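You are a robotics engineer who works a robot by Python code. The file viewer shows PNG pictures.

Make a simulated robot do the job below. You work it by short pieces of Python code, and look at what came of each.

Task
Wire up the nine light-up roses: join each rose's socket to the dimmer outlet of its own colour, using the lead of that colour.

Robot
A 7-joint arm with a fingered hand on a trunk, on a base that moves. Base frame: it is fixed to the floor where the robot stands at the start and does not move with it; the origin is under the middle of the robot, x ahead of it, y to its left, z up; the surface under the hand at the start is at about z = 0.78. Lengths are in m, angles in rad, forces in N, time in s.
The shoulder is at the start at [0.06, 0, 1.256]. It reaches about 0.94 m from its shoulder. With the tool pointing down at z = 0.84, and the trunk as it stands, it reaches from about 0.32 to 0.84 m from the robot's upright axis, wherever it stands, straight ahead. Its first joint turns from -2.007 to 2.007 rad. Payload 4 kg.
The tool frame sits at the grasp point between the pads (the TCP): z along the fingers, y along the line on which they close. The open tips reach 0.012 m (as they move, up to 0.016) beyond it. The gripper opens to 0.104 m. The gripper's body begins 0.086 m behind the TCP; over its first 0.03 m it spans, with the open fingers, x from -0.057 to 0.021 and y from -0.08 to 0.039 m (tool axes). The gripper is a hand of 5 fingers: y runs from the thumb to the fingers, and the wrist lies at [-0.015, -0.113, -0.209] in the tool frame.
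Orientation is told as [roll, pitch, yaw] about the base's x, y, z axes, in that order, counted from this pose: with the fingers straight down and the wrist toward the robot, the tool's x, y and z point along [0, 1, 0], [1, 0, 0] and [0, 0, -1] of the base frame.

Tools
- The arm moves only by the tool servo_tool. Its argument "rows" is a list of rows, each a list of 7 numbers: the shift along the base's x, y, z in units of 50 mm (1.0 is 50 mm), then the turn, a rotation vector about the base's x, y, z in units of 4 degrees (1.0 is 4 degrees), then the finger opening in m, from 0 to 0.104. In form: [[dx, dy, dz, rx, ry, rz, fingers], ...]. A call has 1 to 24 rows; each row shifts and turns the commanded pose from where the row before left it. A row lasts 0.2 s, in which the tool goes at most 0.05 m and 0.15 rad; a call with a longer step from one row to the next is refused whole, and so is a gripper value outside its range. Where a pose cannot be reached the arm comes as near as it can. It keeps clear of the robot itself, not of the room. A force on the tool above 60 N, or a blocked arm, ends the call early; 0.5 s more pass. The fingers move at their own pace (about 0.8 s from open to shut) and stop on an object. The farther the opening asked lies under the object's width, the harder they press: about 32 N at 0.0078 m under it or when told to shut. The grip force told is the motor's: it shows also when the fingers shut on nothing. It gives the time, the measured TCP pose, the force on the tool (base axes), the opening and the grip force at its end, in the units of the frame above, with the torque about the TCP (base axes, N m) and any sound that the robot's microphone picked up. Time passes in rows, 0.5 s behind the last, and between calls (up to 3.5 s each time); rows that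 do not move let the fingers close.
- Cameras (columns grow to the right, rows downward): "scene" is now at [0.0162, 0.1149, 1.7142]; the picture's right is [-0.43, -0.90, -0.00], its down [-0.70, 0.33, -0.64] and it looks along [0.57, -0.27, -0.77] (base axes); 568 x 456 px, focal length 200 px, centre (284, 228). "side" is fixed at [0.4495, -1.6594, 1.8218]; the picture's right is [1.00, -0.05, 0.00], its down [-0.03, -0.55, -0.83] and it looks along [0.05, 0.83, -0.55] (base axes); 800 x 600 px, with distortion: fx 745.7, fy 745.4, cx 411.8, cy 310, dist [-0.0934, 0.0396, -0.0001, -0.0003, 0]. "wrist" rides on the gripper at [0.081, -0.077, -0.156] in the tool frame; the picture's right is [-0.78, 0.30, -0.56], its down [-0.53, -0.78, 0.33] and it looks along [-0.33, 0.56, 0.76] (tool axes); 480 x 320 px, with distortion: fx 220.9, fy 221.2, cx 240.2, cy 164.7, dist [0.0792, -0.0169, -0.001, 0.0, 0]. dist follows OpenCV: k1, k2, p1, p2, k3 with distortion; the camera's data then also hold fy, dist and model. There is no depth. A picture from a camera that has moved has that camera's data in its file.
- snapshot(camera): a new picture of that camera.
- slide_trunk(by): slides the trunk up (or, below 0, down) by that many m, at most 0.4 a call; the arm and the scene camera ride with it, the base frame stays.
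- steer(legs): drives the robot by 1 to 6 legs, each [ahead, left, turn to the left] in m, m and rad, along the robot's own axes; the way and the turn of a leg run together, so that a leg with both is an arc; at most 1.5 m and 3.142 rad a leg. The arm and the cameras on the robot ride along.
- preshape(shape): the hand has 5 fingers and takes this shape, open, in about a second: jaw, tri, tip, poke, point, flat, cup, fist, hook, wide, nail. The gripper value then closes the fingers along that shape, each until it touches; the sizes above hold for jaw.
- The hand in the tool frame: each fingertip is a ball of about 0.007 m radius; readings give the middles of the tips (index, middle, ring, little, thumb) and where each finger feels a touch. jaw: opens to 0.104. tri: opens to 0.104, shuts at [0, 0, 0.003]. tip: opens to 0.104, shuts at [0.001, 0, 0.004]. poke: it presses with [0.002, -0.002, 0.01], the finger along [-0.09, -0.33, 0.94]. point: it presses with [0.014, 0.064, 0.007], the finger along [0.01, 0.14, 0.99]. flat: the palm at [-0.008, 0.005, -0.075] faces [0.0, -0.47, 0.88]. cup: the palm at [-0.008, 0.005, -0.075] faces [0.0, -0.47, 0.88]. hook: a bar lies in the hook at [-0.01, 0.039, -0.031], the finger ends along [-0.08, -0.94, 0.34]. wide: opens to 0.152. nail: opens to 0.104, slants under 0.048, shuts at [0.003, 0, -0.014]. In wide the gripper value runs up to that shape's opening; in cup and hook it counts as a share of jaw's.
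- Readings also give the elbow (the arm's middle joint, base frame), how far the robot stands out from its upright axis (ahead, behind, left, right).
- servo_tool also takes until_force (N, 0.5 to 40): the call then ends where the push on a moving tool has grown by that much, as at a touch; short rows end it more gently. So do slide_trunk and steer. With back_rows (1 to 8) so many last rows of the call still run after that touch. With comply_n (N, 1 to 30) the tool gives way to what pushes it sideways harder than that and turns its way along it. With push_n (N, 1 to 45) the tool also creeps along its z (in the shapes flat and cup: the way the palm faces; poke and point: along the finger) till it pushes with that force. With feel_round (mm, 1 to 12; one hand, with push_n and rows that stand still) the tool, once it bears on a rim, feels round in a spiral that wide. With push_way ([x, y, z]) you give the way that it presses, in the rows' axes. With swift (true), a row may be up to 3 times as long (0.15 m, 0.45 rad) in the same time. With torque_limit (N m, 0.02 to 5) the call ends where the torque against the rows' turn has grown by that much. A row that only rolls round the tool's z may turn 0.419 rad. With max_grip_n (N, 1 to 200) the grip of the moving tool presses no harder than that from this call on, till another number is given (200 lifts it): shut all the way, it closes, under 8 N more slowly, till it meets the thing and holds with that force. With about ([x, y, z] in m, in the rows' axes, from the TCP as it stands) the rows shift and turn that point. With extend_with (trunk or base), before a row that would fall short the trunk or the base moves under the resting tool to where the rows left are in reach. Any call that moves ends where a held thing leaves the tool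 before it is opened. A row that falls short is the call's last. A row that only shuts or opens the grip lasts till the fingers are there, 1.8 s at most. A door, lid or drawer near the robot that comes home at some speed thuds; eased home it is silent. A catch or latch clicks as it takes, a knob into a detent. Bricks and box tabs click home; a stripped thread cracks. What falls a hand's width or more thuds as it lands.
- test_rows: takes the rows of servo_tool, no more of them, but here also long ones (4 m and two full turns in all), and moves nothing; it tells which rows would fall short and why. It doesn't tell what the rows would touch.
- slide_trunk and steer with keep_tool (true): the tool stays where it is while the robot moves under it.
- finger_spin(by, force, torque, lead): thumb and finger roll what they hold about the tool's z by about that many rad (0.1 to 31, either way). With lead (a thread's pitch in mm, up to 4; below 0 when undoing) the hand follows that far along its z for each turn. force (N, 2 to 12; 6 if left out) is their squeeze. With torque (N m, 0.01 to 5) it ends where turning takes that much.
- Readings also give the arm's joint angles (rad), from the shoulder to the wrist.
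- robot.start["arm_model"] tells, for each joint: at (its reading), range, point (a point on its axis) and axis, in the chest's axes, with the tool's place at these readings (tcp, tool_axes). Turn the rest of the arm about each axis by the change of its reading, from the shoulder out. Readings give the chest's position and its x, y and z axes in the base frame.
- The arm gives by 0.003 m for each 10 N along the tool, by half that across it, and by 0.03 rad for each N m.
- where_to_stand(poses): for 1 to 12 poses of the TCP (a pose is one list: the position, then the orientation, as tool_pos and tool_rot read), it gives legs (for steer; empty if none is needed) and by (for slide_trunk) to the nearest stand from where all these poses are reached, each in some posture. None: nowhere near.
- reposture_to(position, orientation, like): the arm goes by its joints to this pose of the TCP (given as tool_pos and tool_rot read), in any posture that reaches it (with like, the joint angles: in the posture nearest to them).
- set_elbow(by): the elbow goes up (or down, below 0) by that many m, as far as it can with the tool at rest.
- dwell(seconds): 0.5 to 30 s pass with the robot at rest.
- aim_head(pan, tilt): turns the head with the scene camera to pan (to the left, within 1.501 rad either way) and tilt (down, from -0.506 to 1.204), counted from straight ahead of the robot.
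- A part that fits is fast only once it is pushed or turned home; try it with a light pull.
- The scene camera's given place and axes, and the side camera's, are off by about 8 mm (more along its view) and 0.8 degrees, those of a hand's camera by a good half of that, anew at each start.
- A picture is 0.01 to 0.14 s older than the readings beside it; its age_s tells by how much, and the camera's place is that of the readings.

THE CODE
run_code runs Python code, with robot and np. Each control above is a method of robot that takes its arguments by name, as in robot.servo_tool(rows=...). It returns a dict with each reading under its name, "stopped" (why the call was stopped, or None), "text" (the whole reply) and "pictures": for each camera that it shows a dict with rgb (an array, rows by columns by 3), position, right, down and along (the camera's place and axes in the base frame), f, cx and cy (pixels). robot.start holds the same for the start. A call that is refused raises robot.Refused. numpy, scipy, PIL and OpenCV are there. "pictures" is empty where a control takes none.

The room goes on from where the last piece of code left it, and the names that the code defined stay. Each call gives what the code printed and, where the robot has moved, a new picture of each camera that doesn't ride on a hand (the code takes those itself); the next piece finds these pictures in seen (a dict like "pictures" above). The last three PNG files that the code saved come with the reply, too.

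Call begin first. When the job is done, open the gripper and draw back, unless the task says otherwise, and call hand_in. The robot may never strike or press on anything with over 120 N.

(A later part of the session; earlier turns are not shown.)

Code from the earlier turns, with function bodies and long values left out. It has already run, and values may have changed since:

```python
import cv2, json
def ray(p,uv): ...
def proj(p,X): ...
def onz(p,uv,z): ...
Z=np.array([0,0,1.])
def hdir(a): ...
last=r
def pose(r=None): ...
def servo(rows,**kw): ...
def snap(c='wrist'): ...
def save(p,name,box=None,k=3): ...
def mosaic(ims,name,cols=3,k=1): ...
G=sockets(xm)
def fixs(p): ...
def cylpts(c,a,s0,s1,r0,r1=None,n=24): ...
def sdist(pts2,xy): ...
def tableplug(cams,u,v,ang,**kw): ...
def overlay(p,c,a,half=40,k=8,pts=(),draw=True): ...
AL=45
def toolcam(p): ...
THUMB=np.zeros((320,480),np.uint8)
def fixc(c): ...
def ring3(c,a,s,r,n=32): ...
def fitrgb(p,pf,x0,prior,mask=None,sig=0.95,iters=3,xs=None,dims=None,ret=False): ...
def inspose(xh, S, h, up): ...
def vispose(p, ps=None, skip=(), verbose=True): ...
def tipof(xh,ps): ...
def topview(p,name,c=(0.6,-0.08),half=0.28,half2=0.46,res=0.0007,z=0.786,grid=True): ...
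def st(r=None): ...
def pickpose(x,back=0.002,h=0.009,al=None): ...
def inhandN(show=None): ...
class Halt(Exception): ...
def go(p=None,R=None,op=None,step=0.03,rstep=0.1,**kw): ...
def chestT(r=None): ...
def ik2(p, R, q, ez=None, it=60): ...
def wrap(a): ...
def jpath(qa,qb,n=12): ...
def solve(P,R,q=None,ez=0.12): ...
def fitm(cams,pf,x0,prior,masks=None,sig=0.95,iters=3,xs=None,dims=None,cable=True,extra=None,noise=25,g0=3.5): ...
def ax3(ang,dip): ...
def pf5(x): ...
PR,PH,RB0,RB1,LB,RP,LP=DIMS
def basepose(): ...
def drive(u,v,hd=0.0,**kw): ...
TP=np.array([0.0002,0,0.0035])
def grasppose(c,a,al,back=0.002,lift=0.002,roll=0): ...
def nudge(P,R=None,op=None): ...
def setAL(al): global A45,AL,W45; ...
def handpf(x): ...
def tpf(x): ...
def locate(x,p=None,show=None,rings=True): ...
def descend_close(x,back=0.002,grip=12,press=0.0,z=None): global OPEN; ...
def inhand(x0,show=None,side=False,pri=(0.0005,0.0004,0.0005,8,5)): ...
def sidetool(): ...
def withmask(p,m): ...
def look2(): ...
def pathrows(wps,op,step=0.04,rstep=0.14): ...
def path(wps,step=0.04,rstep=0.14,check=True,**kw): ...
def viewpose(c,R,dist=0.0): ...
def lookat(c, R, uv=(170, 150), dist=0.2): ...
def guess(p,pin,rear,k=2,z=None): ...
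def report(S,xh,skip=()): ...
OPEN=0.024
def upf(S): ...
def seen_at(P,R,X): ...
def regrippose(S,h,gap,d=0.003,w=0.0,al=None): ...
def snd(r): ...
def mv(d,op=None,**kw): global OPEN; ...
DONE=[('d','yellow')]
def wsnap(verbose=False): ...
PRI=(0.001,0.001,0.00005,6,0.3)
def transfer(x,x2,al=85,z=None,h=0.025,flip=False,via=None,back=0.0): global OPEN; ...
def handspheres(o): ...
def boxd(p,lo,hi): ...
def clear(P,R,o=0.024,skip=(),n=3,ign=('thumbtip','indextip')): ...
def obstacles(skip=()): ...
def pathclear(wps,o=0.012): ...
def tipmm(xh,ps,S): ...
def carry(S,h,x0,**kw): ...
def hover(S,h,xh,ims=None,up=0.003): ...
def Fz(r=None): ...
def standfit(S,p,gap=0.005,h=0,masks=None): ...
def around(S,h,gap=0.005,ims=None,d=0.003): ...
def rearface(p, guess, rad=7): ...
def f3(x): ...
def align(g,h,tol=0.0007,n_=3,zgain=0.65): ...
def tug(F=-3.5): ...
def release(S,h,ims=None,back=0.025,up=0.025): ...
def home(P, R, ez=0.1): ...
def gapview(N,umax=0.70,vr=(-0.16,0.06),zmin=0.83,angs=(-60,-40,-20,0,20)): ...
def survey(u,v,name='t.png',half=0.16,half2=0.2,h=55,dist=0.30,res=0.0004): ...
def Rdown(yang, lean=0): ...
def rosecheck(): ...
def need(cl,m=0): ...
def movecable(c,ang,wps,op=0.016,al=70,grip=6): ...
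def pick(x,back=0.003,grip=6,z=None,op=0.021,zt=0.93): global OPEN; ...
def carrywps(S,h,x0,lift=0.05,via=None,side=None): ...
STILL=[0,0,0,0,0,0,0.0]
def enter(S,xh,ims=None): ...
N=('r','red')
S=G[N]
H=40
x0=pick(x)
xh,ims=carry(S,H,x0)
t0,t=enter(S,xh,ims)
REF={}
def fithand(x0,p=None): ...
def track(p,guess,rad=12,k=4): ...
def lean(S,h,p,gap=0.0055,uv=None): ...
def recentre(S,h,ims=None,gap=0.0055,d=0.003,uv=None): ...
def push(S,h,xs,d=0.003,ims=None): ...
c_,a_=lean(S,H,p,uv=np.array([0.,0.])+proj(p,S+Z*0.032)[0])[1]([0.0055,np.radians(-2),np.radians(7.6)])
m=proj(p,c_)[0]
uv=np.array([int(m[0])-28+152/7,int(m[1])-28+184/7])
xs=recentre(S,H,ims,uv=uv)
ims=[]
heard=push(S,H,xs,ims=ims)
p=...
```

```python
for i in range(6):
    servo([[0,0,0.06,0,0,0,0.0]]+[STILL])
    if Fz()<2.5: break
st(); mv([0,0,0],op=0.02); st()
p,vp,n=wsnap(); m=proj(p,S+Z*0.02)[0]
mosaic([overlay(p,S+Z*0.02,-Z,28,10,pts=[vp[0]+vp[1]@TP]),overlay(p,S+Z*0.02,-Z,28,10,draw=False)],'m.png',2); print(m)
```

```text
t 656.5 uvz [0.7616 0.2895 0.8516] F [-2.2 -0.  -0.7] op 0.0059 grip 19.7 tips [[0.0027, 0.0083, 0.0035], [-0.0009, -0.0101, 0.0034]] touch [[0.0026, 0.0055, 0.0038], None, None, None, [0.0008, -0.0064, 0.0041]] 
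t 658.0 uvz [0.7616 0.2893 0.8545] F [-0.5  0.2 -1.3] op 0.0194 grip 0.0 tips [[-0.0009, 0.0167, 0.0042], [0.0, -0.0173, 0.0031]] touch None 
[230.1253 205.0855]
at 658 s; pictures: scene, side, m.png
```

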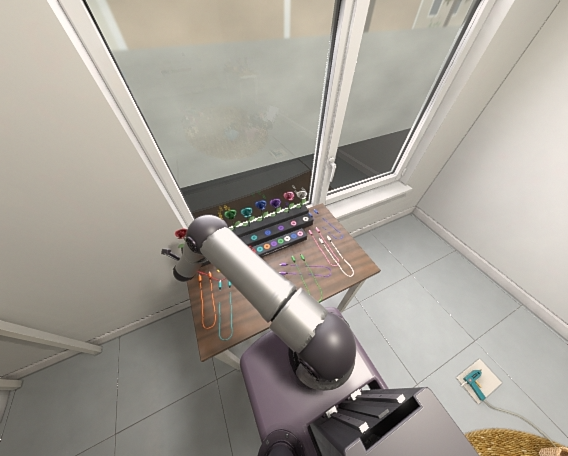

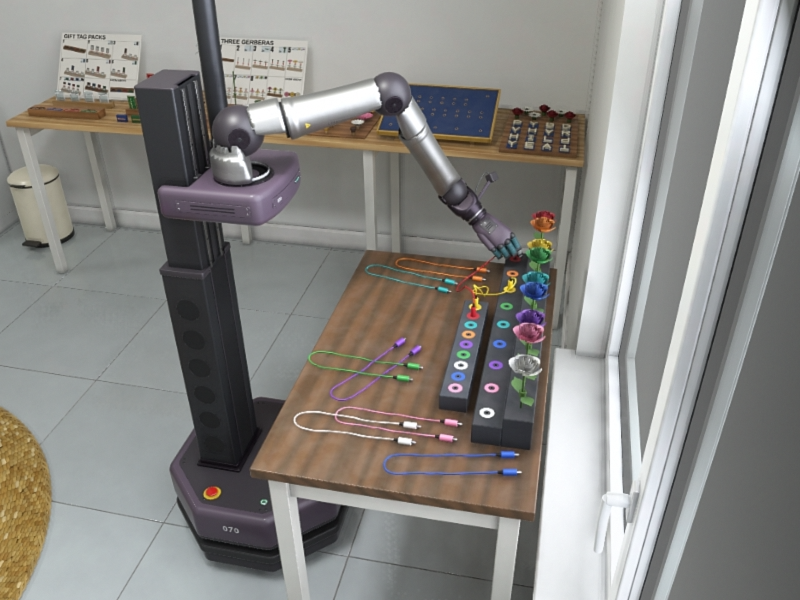

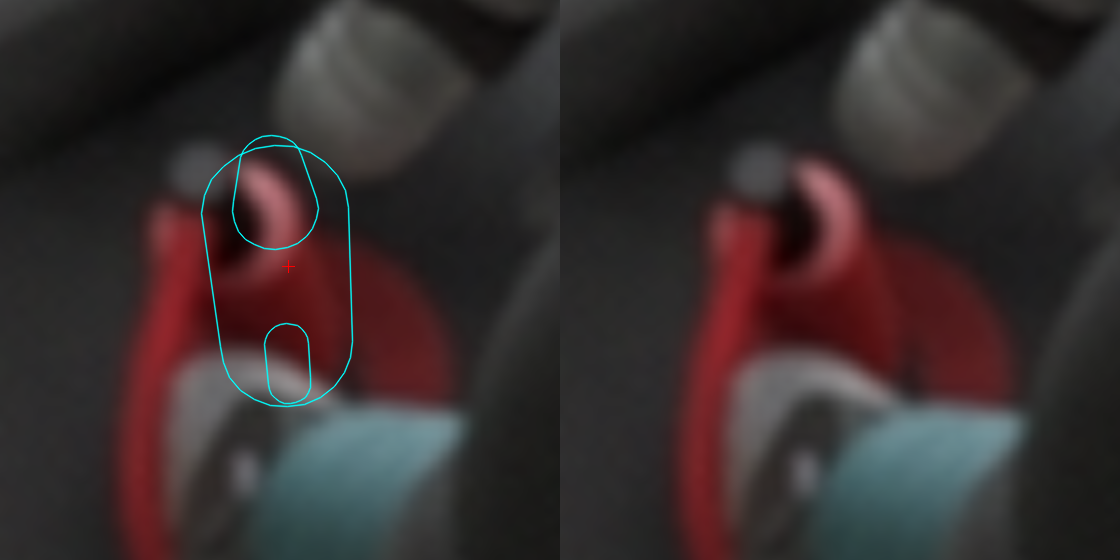

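```python
REF['im']=p['rgb'].astype(np.float32); REF['uv']=np.array([int(m[0])-28+22.6,int(m[1])-28+22.0])
def wlean(S,h,gap=None):
    # how far the rear face stands off the socket's axis, across the view (m), and across the pinch
    p,vp,n=wsnap(); g=vp[0]+vp[1]@TP; top=g[2]+PH-0.003
    uv,sc=track(p,proj(p,np.r_[S[:2],top])[0],rad=10)
    o,d=ray(p,uv); hy=hdir(h-90); X=o+d*((S-o)@hy)/(d@hy)     # where the ray crosses the socket's w-z plane
    return (X-S)@hdir(h),(X-g)@hdir(h),(g-S)@hy,X[2]-S[2]-2*PH,sc,p
def push(S,h,xs=None,d=0.003,ims=None):
    zmin=S[2]+PH+d+(-(pose()[1]@TP)[2])-0.0065
    mv([0,0,0],op=0.0,max_grip_n=10)
    for i in range(4):
        lw,lh,ly,gp,sc,p=wlean(S,h); print('   rear face off axis %.1f, off pinch %.1f, pinch y %.1f, gap %.1f mm; match %.2f'%(lw*1e3,lh*1e3,ly*1e3,gp*1e3,sc))
        if sc<0.6 or (abs(lw)<0.001 and abs(ly)<0.0012) or i==3: break
        mv(-hdir(h)*lw*0.6-hdir(h-90)*ly*0.6)
    mv([0,0,0],max_grip_n=20); st(); heard=[]; fs=[]; dl=np.zeros(3)
    for i in range(14):
        r=servo([list(np.r_[(dl-Z*(0.002 if Fz()<7 else 0.0013))/0.05,0,0,0,0.0])]+[STILL]); heard+=snd(r)
        lw,lh,ly,gp,sc,p=wlean(S,h); dl=-hdir(h)*np.clip(lw*0.5,-0.001,0.001)*(abs(lw)>0.0012)*(sc>0.6)*(not heard)
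        fs.append('%.1f/%.1f/%.1f%s'%(1000*(pose()[0][2]-zmin-0.0065),Fz(),lw*1e3,' SNAP' if snd(r) else ''))
        if r['stopped'] or Fz()>17 or pose()[0][2]<zmin or (heard and Fz()>13): break
    print('push (mm over seated/N/lean mm):',', '.join(fs),heard); st()
    if ims is not None: ims.append(overlay(p,S+Z*PH,-Z,28,7))
    return heard
ims=[]; xs,f,sc=lean(S,H,p,0.0062); c,a=f(xs); g=c-a*0.003; g=g-hdir(H-90)*((g-S)@hdir(H-90))*0.7+hdir(H)*0.0008
p,vp=align(g,H,tol=0.0005,n_=4); ims.append(overlay(p,c,a,28,7,pts=[vp[0]+vp[1]@TP]))
heard=push(S,H,ims=ims)
if heard: release(S,H,ims); DONE.append(N)
mosaic(ims,'m.png',3)
```

```text
lean w,y deg [ 6.6 -2.9] match 1.00
   pinch off by w,y,z [ 3.8 -1.1  0.8]
   pinch off by w,y,z [ 0.4  0.  -0.6]
   rear face off axis 5.0, off pinch 2.2, pinch y -0.6, gap 2.9 mm; match 0.93
   rear face off axis 2.6, off pinch 1.5, pinch y -0.6, gap 3.0 mm; match 0.87
   rear face off axis 0.1, off pinch 1.0, pinch y 0.0, gap 4.0 mm; match 0.76
t 663.4 uvz [0.7612 0.2899 0.8556] F [0.2 1.2 0.1] op 0.0037 grip 19.9 tips [[0.0015, 0.0084, 0.0038], [0.0005, -0.0121, 0.0028]] touch [[0.0016, 0.0049, 0.0041], None, None, None, [-0.0004, -0.0074, 0.0031]] 
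push (mm over seated/N/lean mm): 5.9/1.5/-0.9, 5.0/4.9/-1.3, 3.8/7.9/-0.4, 3.5/8.5/0.0, 2.3/10.9/0.2, -0.2/8.7/-1.0 SNAP, -0.7/8.4/-0.8, -1.2/9.6/0.2, -1.5/11.6/-0.1, -2.0/13.4/-0.1 ['heard: snap']
t 668.8 uvz [0.7632 0.2894 0.8476] F [-1.6  1.9 13.4] op 0.004 grip 19.8 tips [[0.0015, 0.0084, 0.0038], [0.0028, -0.0122, 0.003]] touch [[0.0023, 0.0047, 0.0044], None, None, None, [0.002, -0.0077, 0.0035]] 
pose error [0.0044 0.    ]
at 673 s; pictures: scene, side, m.png
```

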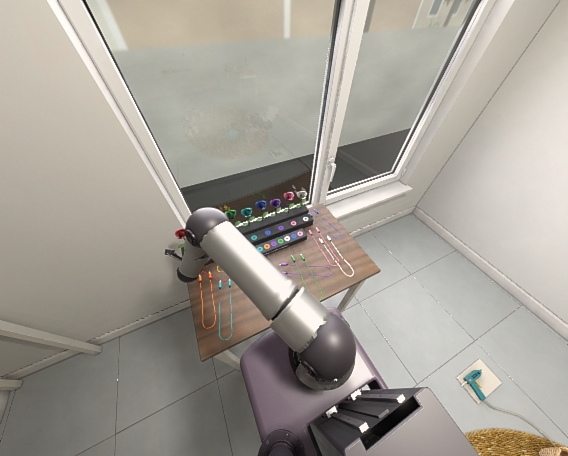

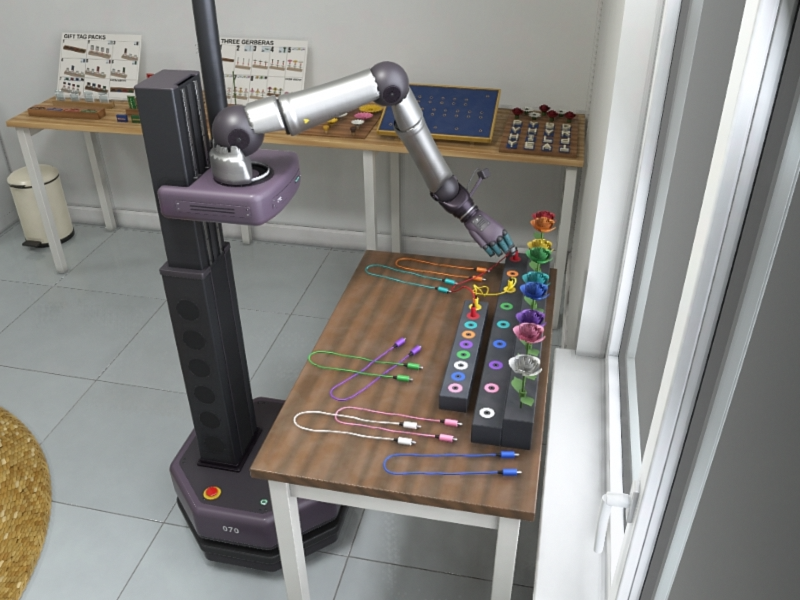

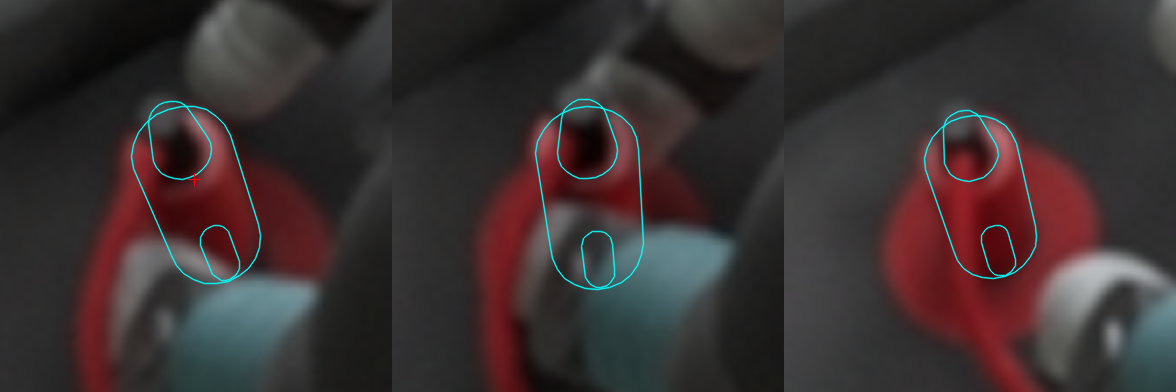

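```python
p=survey(0.64,0.21,half=0.14,half2=0.17,res=0.00045,h=75); print(last['joint angles'])
```

```text
pose error [0.0038 0.0075]
[-0.065, 0.817, 0.199, 2.199, 0.368, -0.588, 0.124]
at 675 s; pictures: scene, side, t.png
```

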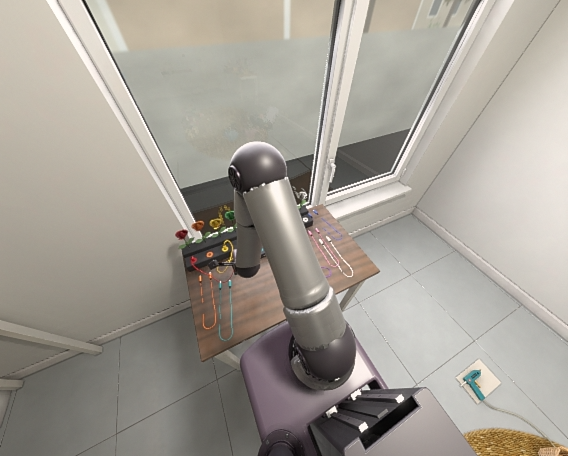

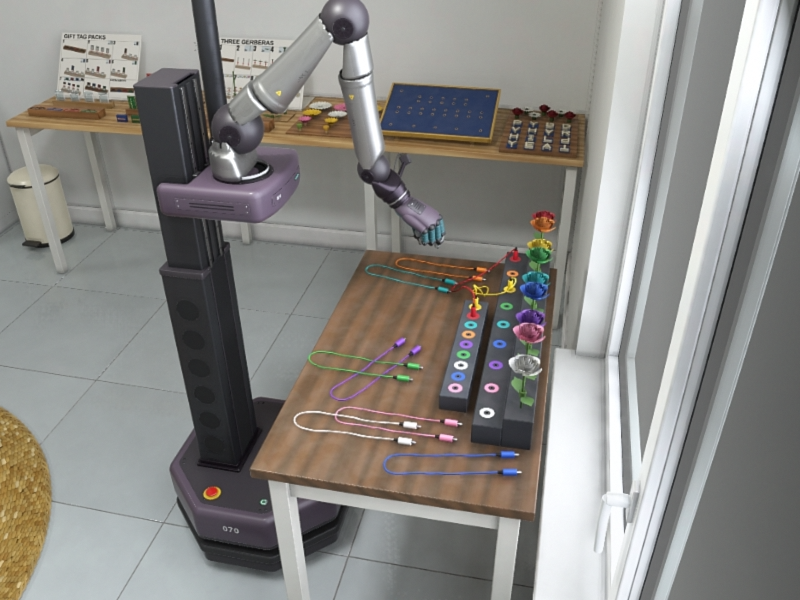

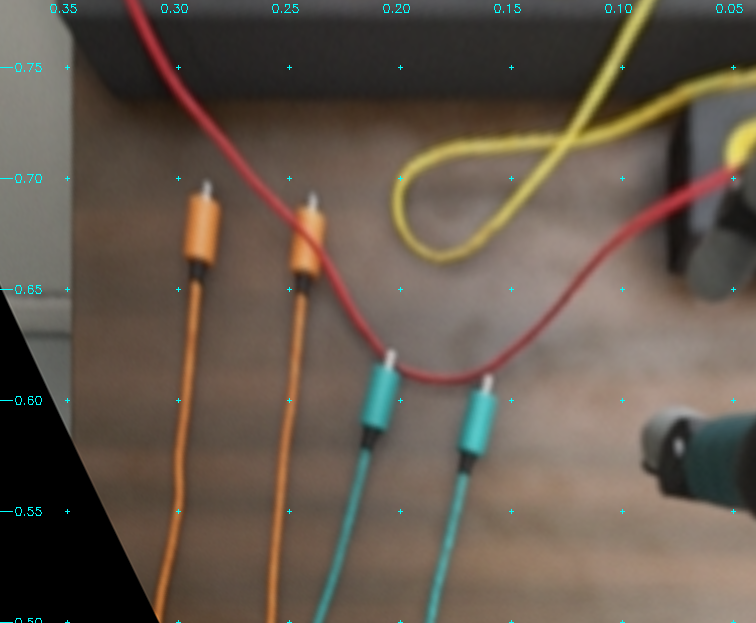

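```python
def finish(ims):
    global xs,heard,t0,t
    t0,t=enter(S,xh,ims)
    if not (t[2]<-5 and t0[2]-t[2]>3): raise Halt('entry unsure')
    xs=recentre(S,H,ims); heard=push(S,H,ims=ims)
    if not heard: raise Halt('no snap')
    release(S,H,ims); DONE.append(N); print('DONE',len(DONE),DONE[-1])
def recentre(S,h,ims=None,gap=0.005,d=0.003,uv=None):
    if Fz()>2: mv(Z*Fz()*0.0005)
    mv([0,0,0],op=0.02)
    p,vp,n=wsnap(); xs,f,sc=lean(S,h,p,gap,uv); c,a=f(xs)
    if ims is not None: ims.append(overlay(p,c,a,28,7))
    if abs(xs[1])>0.22 or abs(xs[2])>0.22 or sc<0.6: raise Halt('leans, or no match')
    g=c-a*d; g=g-hdir(h-90)*((g-S)@hdir(h-90))*0.6+hdir(h)*0.0008
    p,vp=align(g,h,tol=0.0006,n_=4)
    return xs
def job(N_,x,H_,op=0.021,back=0.003,z=None,stop=False,**kw):
    global N,S,H,x0,xh,ims
    N,H=N_,H_; S=G[N]; ims=[]
    need(clear(*inspose([0.002,0.001,0.003,38,0],S,H,-0.010),0.02),2)
    try:
        x0=pick(x,back=back,op=op,z=z)
        xh,im=carry(S,H,x0,**kw); ims.append(im[0])
        if abs(xh[3]-AL)>9 or xh[0]>0.0038 or abs(xh[1]-0.001)>0.003: ims.append(im[1]); raise Halt('odd pose in the hand')
        hover(S,H,xh)
        if not stop: finish(ims)
    finally:
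        if ims: mosaic(ims,'m.png',5,k=0.72)
x=locate([0.588,0.163,-13],p,rings=False)
job(('d','teal'),x,70)
p=survey(0.61,0.17,half=0.16,half2=0.2,res=0.0005,h=75)
```

```text
located [  0.5894   0.1653 -13.8849] [  0.5887   0.1658 -14.5547] 4.2
clearance (7, 'indextip', 'dimmer')
clearance (8, 'indexDIP', 'table')
clearance (28, 'indexDIP', 'table')
STOPPED: stopped in row 11: the force on the tool changed by as much as was asked; the commanded pose now lies on the row's line, as far along as the tool got
t 683.8 uvz [0.582  0.1667 0.7892] F [0.6 0.6 0.9] op 0.0218 grip 0.1 tips [[-0.0002, 0.0171, 0.0032], [-0.0003, -0.0196, 0.0033]] touch None 
t 685.3 uvz [0.582  0.1666 0.7894] F [0.1 0.  0.2] op 0.01 grip 6.4 tips [[0.0008, 0.0101, 0.0043], [-0.0007, -0.0109, 0.0026]] touch [[0.0009, 0.0073, 0.0047], None, None, None, [0.0007, -0.0045, 0.0029]] 
at the pick w,y,d [0.0001 0.001  0.004 ]
clearance (14, 'indexDIP', 'table')
t 691.2 uvz [ 0.6724 -0.0669  0.868 ] F [-0.2  0.1  0. ] op 0.0091 grip 6.3 tips [[0.0008, 0.0101, 0.0043], [0.0002, -0.0108, 0.0037]] touch [[0.0005, 0.0069, 0.0043], None, None, None, [0.0006, -0.0055, 0.0039]] 
in hand [ 0.0019  0.0018  0.004  35.7924 -0.0245] 10.9
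   hover 3 rings; tip [1.1 0.3 3.7] readings [1.5 1.1 4.1]
   hover 3 rings; tip [1.2 0.2 3.7] readings [1.5 0.8 4. ]
   hover 3 rings; tip [-0.1 -0.   2.9] readings [-0.1  0.7  2.9]
t 693.8 uvz [ 0.685  -0.0334  0.8527] F [-0.  -0.7  0.1] op 0.0091 grip 5.8 tips [[0.0008, 0.0101, 0.0043], [0.0002, -0.0108, 0.0037]] touch [[0.0008, 0.0078, 0.0041], None, None, None, [0.0005, -0.0051, 0.0034]] 
   touch  tip [ 0.3  0.2 -3.5] F [0.1 0.  1.4] grip 5.8 []
   4N     tip [ 0.4  0.1 -4.7] F [ 0.4 -0.3  2.5] grip 6.1 []
   6.5N   tip [ 0.9  0.3 -7.1] F [ 0.2 -0.4  4.9] grip 7.5 []
   lean w,y deg [ 1.6 -2.3] match 0.99
   pinch off by w,y,z [2.2 2.  0.9]
   pinch off by w,y,z [2.1 0.5 0.6]
   pinch off by w,y,z [-0.1  0.3  0.6]
   rear face off axis 1.0, off pinch -1.0, pinch y -0.4, gap 0.5 mm; match 0.97
t 704.7 uvz [ 0.6873 -0.0308  0.843 ] F [0.2 0.2 0.1] op 0.0075 grip 20.0 tips [[0.001, 0.0088, 0.0039], [0.0005, -0.0115, 0.0021]] touch [[0.0008, 0.0048, 0.0036], None, None, None, [0.0, -0.0068, 0.002]] 
push (mm over seated/N/lean mm): 4.6/1.3/-0.2, 4.1/5.0/0.6, 3.2/6.7/0.0, 0.3/9.0/0.4, 0.6/11.3/-0.3, 0.4/14.2/-0.4, -0.9/15.3/-0.6, -3.9/10.3/-0.3 SNAP, -4.3/14.0/0.0 ['heard: snap']
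t 710.3 uvz [ 0.6892 -0.0312  0.8355] F [-0.4  0.7 14. ] op 0.0079 grip 20.1 tips [[0.0021, 0.0078, 0.0039], [0.0019, -0.0122, 0.0017]] touch [[0.0019, 0.0047, 0.0031], None, None, None, [0.0015, -0.0065, 0.0022]] 
pose error [0.0046 0.    ]
DONE 5 ('d', 'teal')
pose error [0.0032 0.0037]
at 717 s; pictures: scene, side, m.png, t.png
```

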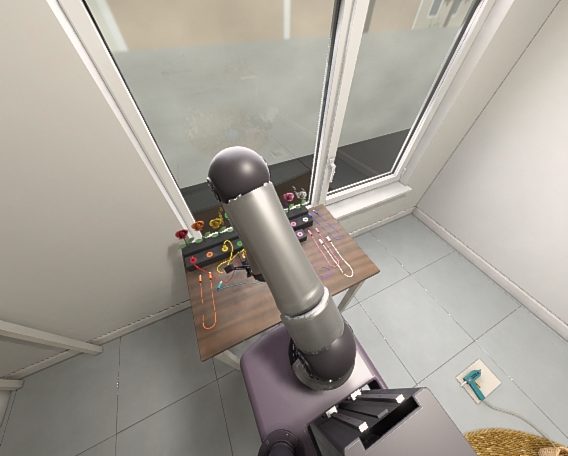

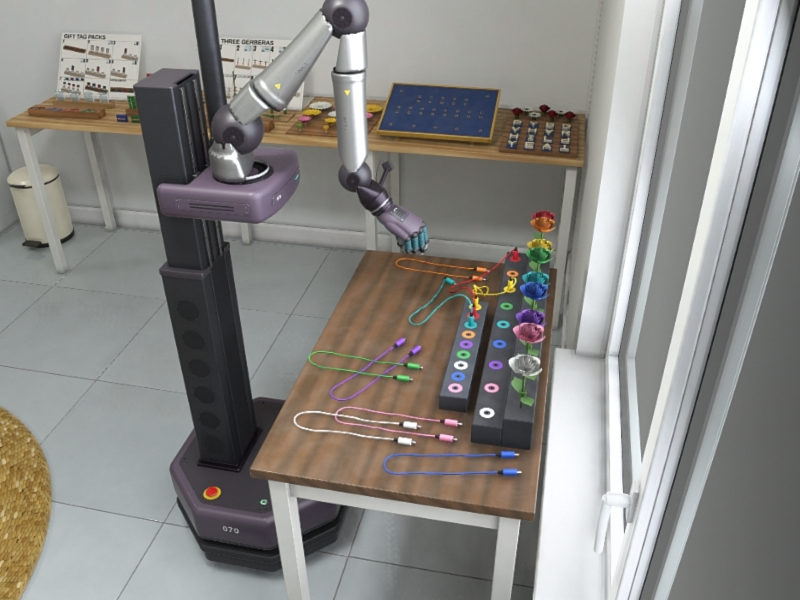

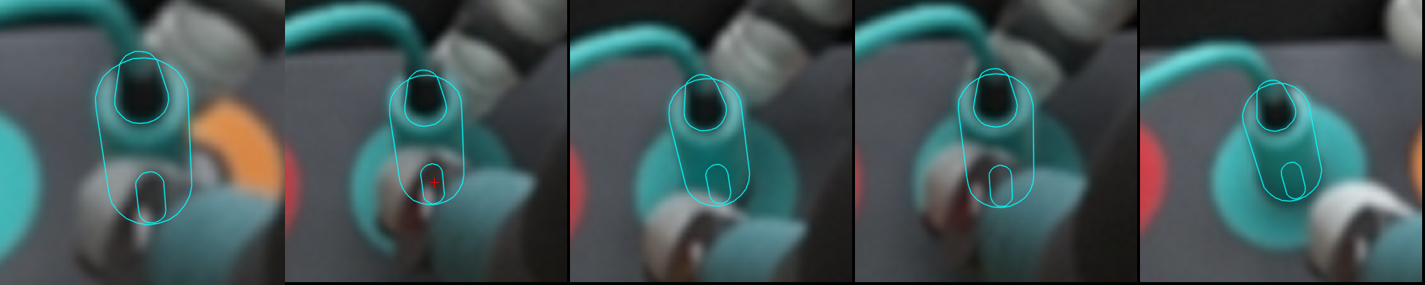

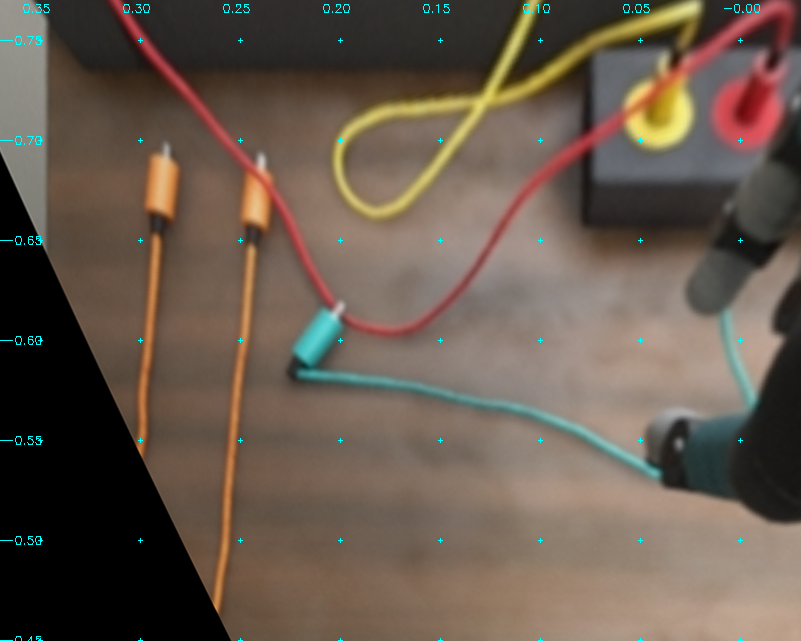

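```python
def transfer(x,x2,al=85,z=None,h=0.02,flip=False,via=None,back=0.0,op=0.02):
    global OPEN
    c,a=tpf(x); c2,a2=tpf(x2); s=-1 if flip else 1
    if z: c=c+Z*(z-c[2])
    P,R=grasppose(c-a*back,a*s,al,back=0.0,lift=0.002); P2,R2=grasppose(c2-a2*back,a2*s,al,back=0,lift=0.002)
    need(clear(P,R,op),1); need(clear(P2,R2,0.024),1)
    zt=max(P[2],P2[2])+h; Rm=grasppose(c,hdir((x[2]+x2[2])/2)*s,al)[1]
    OPEN=op; w=[(np.r_[pose()[0][:2],max(0.93,pose()[0][2])],None),(np.r_[P[:2],0.93],R),(P+Z*0.015,R,0.03)]; need(pathclear(w[1:],op),3); path(w,step=0.045)
    go(P+Z*0.006,R,until_force=3)
    d=(P-pose()[0])*0.7; d[2]=0
    r=servo([list(np.r_[d/0.05,0,0,0,OPEN])]+[[0,0,-0.02,0,0,0,OPEN]]*12,until_force=2.0,max_grip_n=6); st()
    dz=pose()[0][2]-P[2]
    if abs(dz)>0.0035: raise Halt('touch at %.4f, expected %.4f'%(pose()[0][2],P[2]))
    mid=np.r_[((P+P2)/2 if via is None else via)[:2],zt]
    wps=[(np.r_[pose()[0][:2],zt],None,0.01),(mid,Rm,0.025),(np.r_[P2[:2],zt],R2,0.025),(P2+Z*(dz+0.003),R2,0.012)]; need(pathclear(wps),1)
    t=robot.test_rows(rows=pathrows([w_[:2] for w_ in wps],OPEN,0.09,0.25))['text']
    if not t.startswith('every row'): raise Halt(t.split('\n')[0])
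    OPEN=0.0; r=servo([STILL],max_grip_n=6); st()
    r=path(wps,check=False); st()
    mv([0,0,0],op=0.022); go(P2+Z*0.05)
x=locate([0.60,0.211,-35],p,rings=False)
transfer(x,[0.578,0.195,15],al=75,back=-0.007,op=0.018)
p=survey(0.60,0.17,half=0.1,half2=0.13,res=0.0005,h=75)
```

```text
located [  0.6      0.2119 -34.7342] [  0.6006   0.212  -36.963 ] 7.0
clearance (14, 'indexDIP', 'table')
clearance (14, 'indexDIP', 'table')
clearance (29, 'indexDIP', 'table')
STOPPED: stopped in row 11: the force on the tool changed by as much as was asked; the commanded pose now lies on the row's line, as far along as the tool got
t 725.4 uvz [0.6052 0.208  0.7921] F [-0.6 -0.1 -0.6] op 0.0195 grip 0.2 tips [[0.0, 0.0156, 0.0037], [0.0002, -0.0174, 0.0025]] touch None 
clearance (16, 'indexDIP', 'table')
t 726.9 uvz [0.6047 0.2083 0.7926] F [0.1 0.1 0.3] op 0.0075 grip 5.9 tips [[0.0007, 0.0088, 0.004], [0.0002, -0.0115, 0.0034]] touch [[0.0011, 0.0038, 0.0051], None, None, None, [0.0001, -0.0071, 0.0052]] 
t 730.1 uvz [0.5828 0.1962 0.7955] F [ 0.2  0.1 -0.2] op 0.0072 grip 6.3 tips [[0.0007, 0.0088, 0.004], [0.0002, -0.0115, 0.0034]] touch [[0.0011, 0.0051, 0.0061], None, None, None, [0.001, -0.0066, 0.0045]] 
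pose error [0.0031 0.0067]
at 738 s; pictures: scene, side, t.png
```

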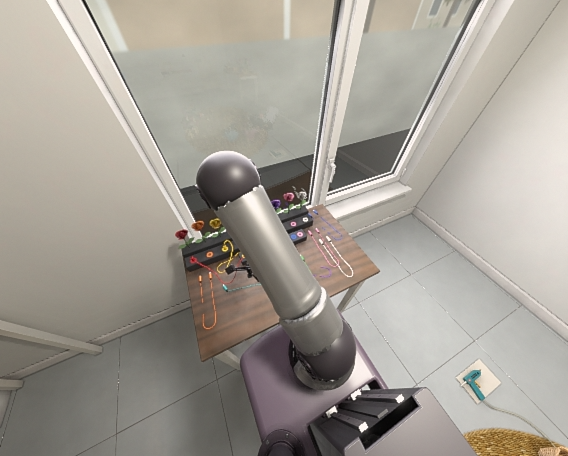

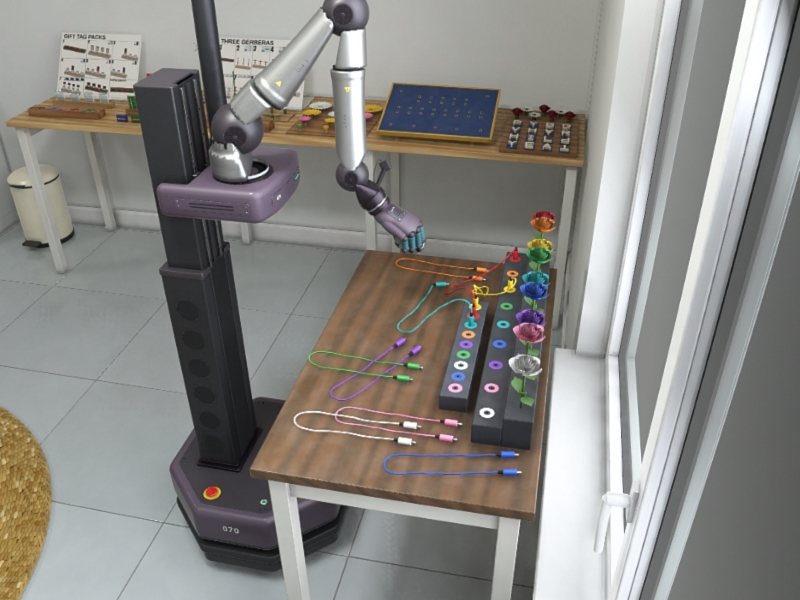

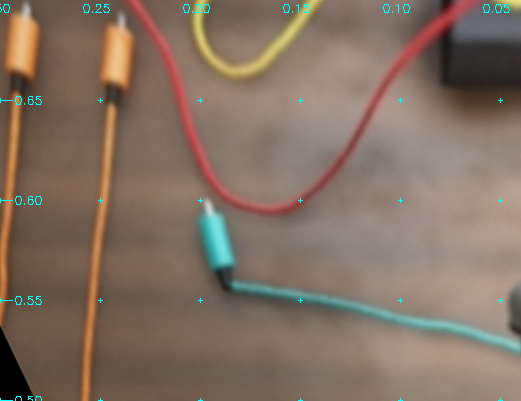

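```python
p=survey(0.60,0.17)
sh=[]
x=locate([0.579,0.192,12],p,show=sh,rings=False)
mosaic(sh,'m.png',2)
save(p,'w.png') if 'save' in globals() else None
for h in (50,60,70,80):
    print(h, clear(*inspose([0.002,0.001,0.003,38,0],G[('r','teal')],h,-0.010),0.02))
```

```text
located [ 0.5784  0.1916 14.0963] [ 0.5776  0.1919 12.2026] 7.3
50 [(7, 'indextip', 'rosefront'), (8, 'thumbtip', 'rosefront'), (14, 'indexDIP', 'roseback')]
60 [(7, 'indextip', 'rosefront'), (8, 'thumbtip', 'rosefront'), (10, 'indexDIP', 'roseback')]
70 [(6, 'indexDIP', 'roseback'), (7, 'indextip', 'rosefront'), (8, 'indexPIP', 'roseback')]
80 [(3, 'indexDIP', 'roseback'), (5, 'mid', 'roseback'), (6, 'indexPIP', 'leaves')]
at 739 s; pictures: scene, side, t.png, m.png, w.png
```

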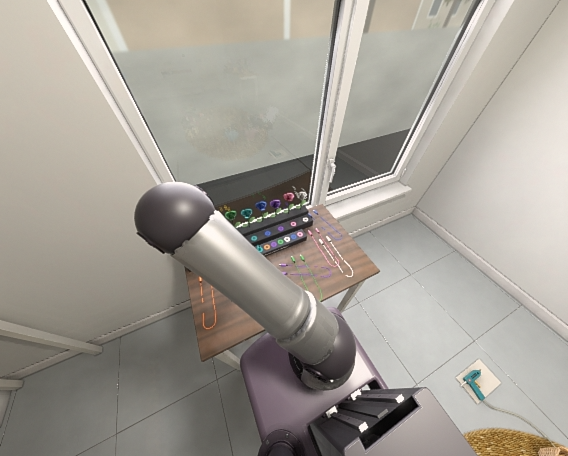

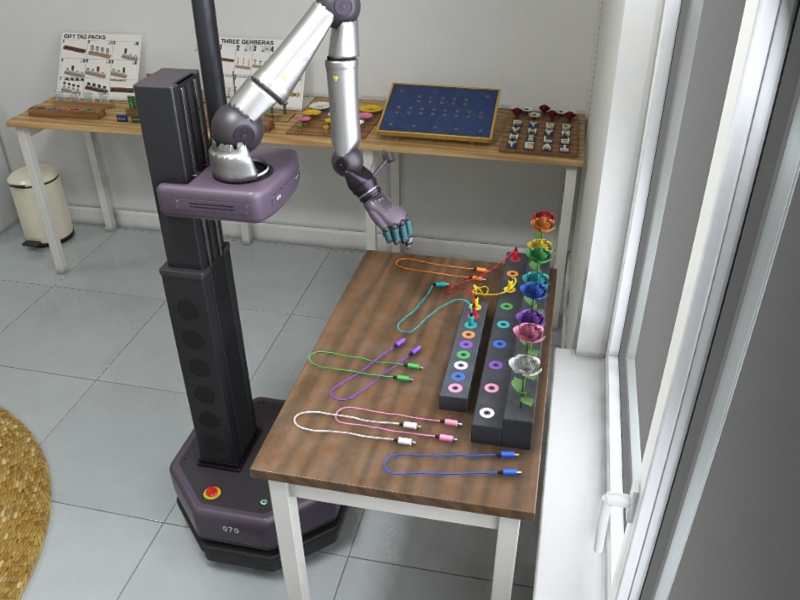

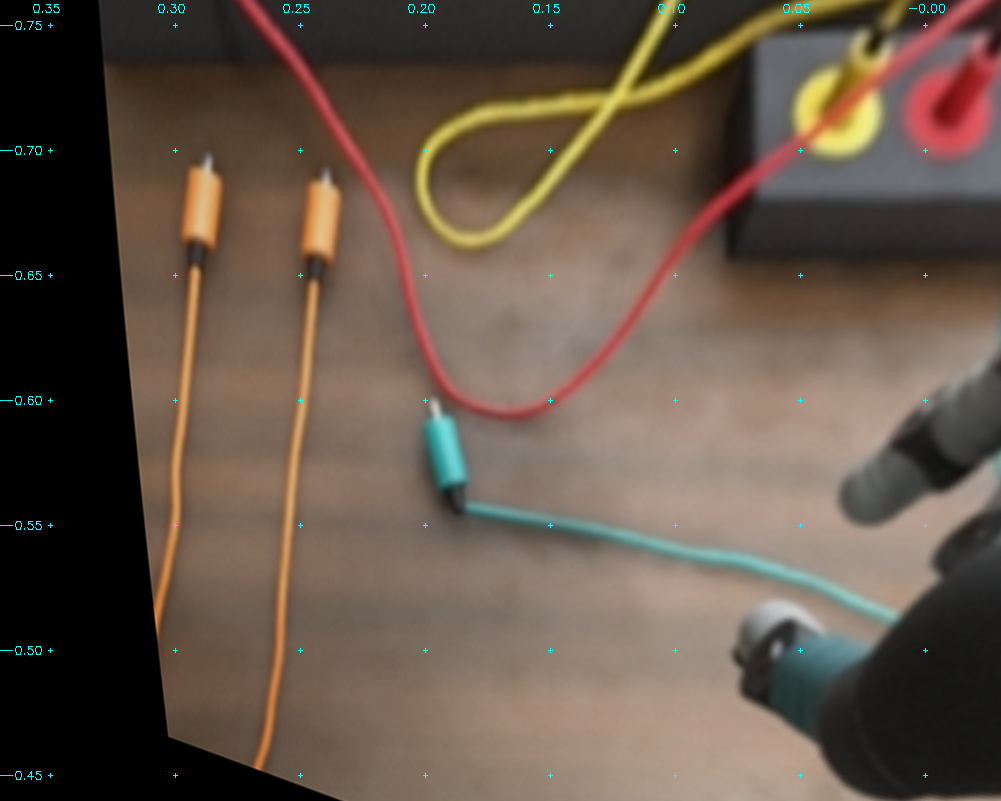

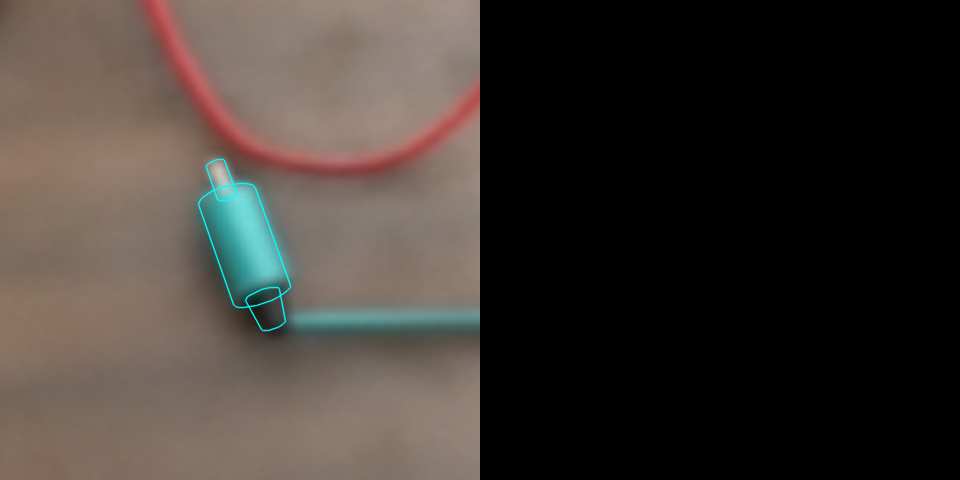

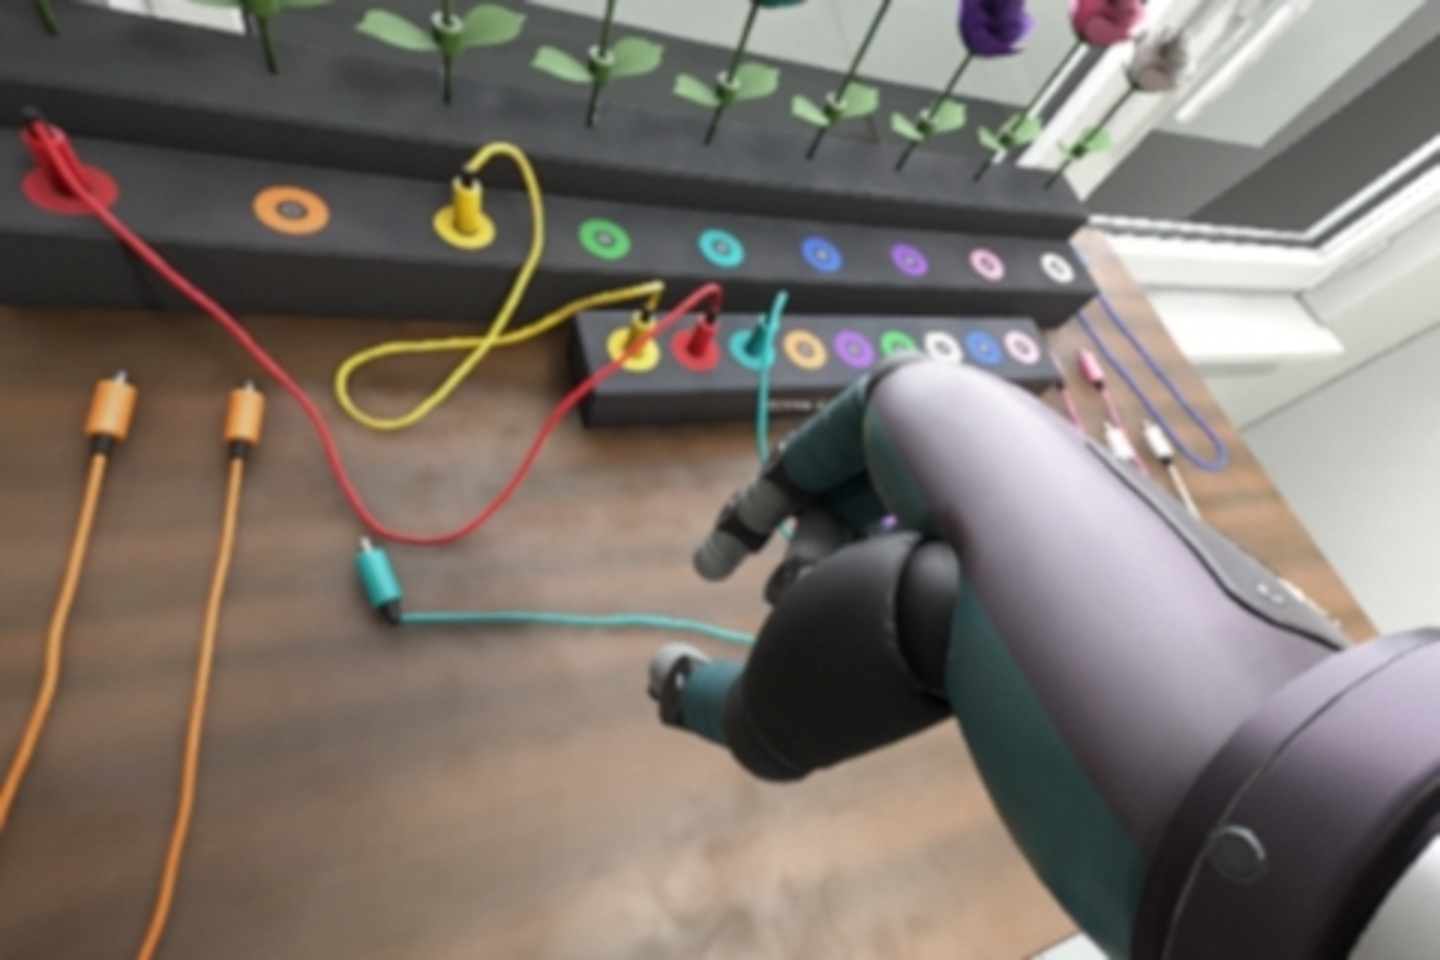

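```python
job(('r','teal'),x,60)
```

```text
clearance (7, 'indextip', 'rosefront')
clearance (8, 'indexDIP', 'table')
clearance (28, 'indexDIP', 'table')
STOPPED: stopped in row 12: the force on the tool changed by as much as was asked; the commanded pose now lies on the row's line, as far along as the tool got
t 748.7 uvz [0.5725 0.1919 0.79  ] F [-0.8  0.4  1.5] op 0.0187 grip 0.0 tips [[0.0001, 0.0168, 0.0044], [-0.0012, -0.0179, 0.0041]] touch [None, None, None, None, [0.003, -0.0216, 0.0129]] 
t 749.8 uvz [0.5727 0.1922 0.7902] F [-0.2 -0.2  1.8] op 0.0075 grip 4.9 tips [[0.0006, 0.0123, 0.004], [-0.0002, -0.0115, 0.0033]] touch [[0.0024, 0.0095, 0.0069], None, None, None, [0.0015, -0.0046, 0.004]] 
at the pick w,y,d [ 0.0008 -0.0013  0.002 ]
clearance (15, 'indexDIP', 'table')
t 756.3 uvz [ 0.7431 -0.0614  0.875 ] F [-1.  -0.4  0.7] op 0.0077 grip 2.9 tips [[0.0006, 0.0123, 0.004], [-0.0002, -0.0115, 0.0033]] touch [[0.0011, 0.0069, 0.0043], None, None, None, [0.0014, -0.0049, 0.0041]] 
in hand [ 0.0018  0.0009  0.002  34.2197 -0.0171] 18.7
   hover 2 rings; tip [1.5 1.1 3.2] readings [1.2 1.  3.2]
   hover 2 rings; tip [-0.6  0.3  3.1] readings [-0.5  0.2  2.7]
t 758.5 uvz [ 0.7609 -0.0304  0.8604] F [ 0.1 -0.4 -0.7] op 0.0077 grip 2.6 tips [[0.0006, 0.0123, 0.004], [-0.0002, -0.0115, 0.0033]] touch [[0.0005, 0.0067, 0.0041], None, None, None, [0.0013, -0.0047, 0.0043]] 
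   touch  tip [-1.  -0.3 -2.8] F [ 0.4  0.3 -0.3] grip 3.3 []
   4N     tip [-0.3 -1.  -4.4] F [-0.   0.   2.2] grip 6.5 []
   6.5N   tip [ 0.5 -1.1 -6.4] F [-0.2 -0.4  4.6] grip 7.7 []
   lean w,y deg [-3.9 -3.5] match 0.85
   pinch off by w,y,z [1.8 1.  4.4]
   pinch off by w,y,z [1.  0.2 1.4]
   pinch off by w,y,z [0.8 0.  1.1]
   pinch off by w,y,z [-0.5 -0.2 -0.1]
   rear face off axis -2.6, off pinch -2.7, pinch y -0.2, gap 8.0 mm; match 0.70
   rear face off axis -2.4, off pinch -2.6, pinch y -0.3, gap 8.1 mm; match 0.70
   rear face off axis 0.6, off pinch -1.9, pinch y 0.3, gap 8.9 mm; match 0.85
t 771.1 uvz [ 0.7631 -0.0252  0.8538] F [-1.2 -0.1  0.4] op 0.0055 grip 20.5 tips [[0.0024, 0.0107, 0.0033], [0.0, -0.0105, 0.0029]] touch [[0.0012, 0.0066, 0.0039], None, None, None, [0.0001, -0.0048, 0.0035]] 
push (mm over seated/N/lean mm): 5.0/1.4/1.3, 4.7/4.8/1.7, 2.8/6.6/1.0, 2.1/9.8/1.0, 1.8/11.2/1.0, 1.0/12.0/1.1, 0.6/14.9/1.1, 2.2/15.9/0.7, -1.2/18.5/1.1 []
t 775.8 uvz [ 0.7648 -0.0283  0.8485] F [-3.6  1.2 18.5] op 0.0053 grip 19.6 tips [[0.0017, 0.0105, 0.0038], [0.0035, -0.0099, 0.003]] touch [[0.0013, 0.0071, 0.0034], None, None, None, [0.0017, -0.005, 0.0035]] 
Traceback (most recent call last):
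  File "code87", line 1, in <module>
    job(('r','teal'),x,60)
    ~~~^^^^^^^^^^^^^^^^^^^
  File "code83", line 27, in job
    if not stop: finish(ims)
                 ~~~~~~^^^^^
  File "code83", line 7, in finish
    if not heard: raise Halt('no snap')
                  ^^^^^^^^^^^^^^^^^^^^^
Halt: no snap
at 776 s; pictures: scene, side, m.png
```

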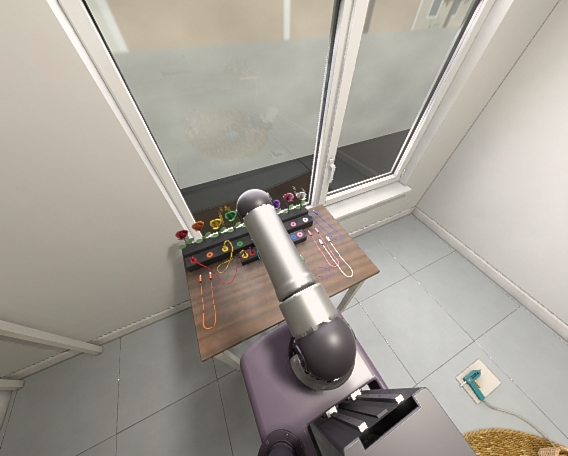

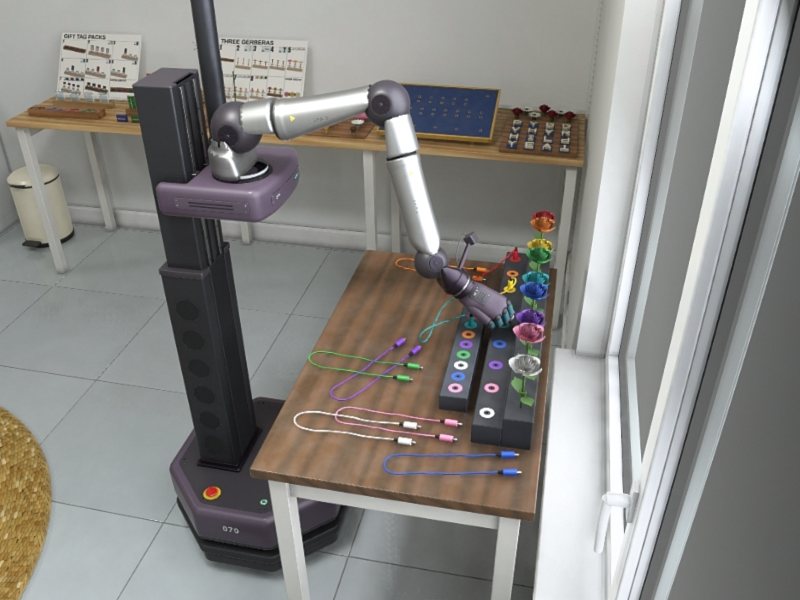

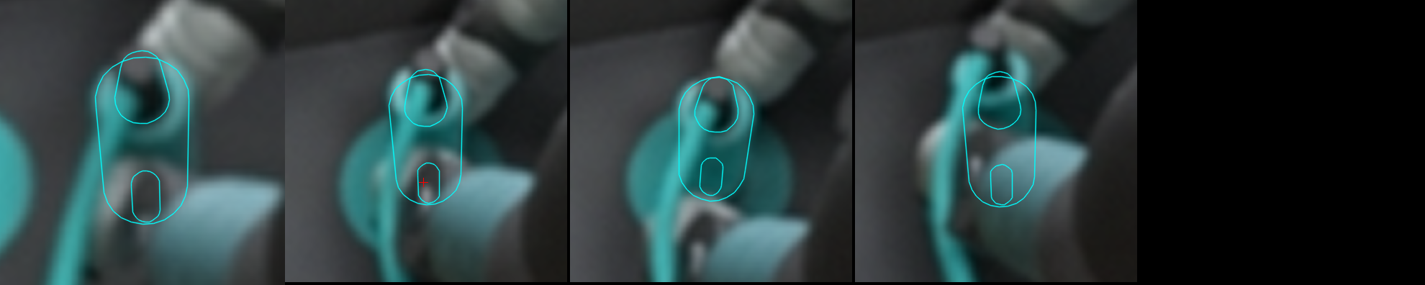

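```python
mv(Z*0.006); st()
mv([0,0,0],op=0.02); st()
p,vp,n=wsnap(); xs,f,sc=lean(S,H,p,0.005,None); c,a=f(xs)
print(xs,sc)
mosaic([overlay(p,c,a,28,9),overlay(p,c,a,28,9,draw=False),overlay(p,S+Z*PH,-Z,28,9)],'m.png',3)
```

```text
t 776.4 uvz [ 0.7653 -0.0281  0.851 ] F [-0.8  0.1  8.6] op 0.0052 grip 19.6 tips [[0.0017, 0.0105, 0.0038], [0.0035, -0.0099, 0.003]] touch [[0.0023, 0.0071, 0.0036], None, None, None, [0.002, -0.0042, 0.0028]] 
t 778.8 uvz [ 0.7648 -0.0288  0.8513] F [0.2 0.  0. ] op 0.0226 grip 0.0 tips [[-0.0007, 0.0168, 0.0042], [0.0002, -0.0193, 0.0025]] touch None 
   lean w,y deg [ 0.7 -2.8] match 0.91
[ 0.005   0.0114 -0.0482] 0.9115511178970337
at 779 s; pictures: scene, side, m.png
```

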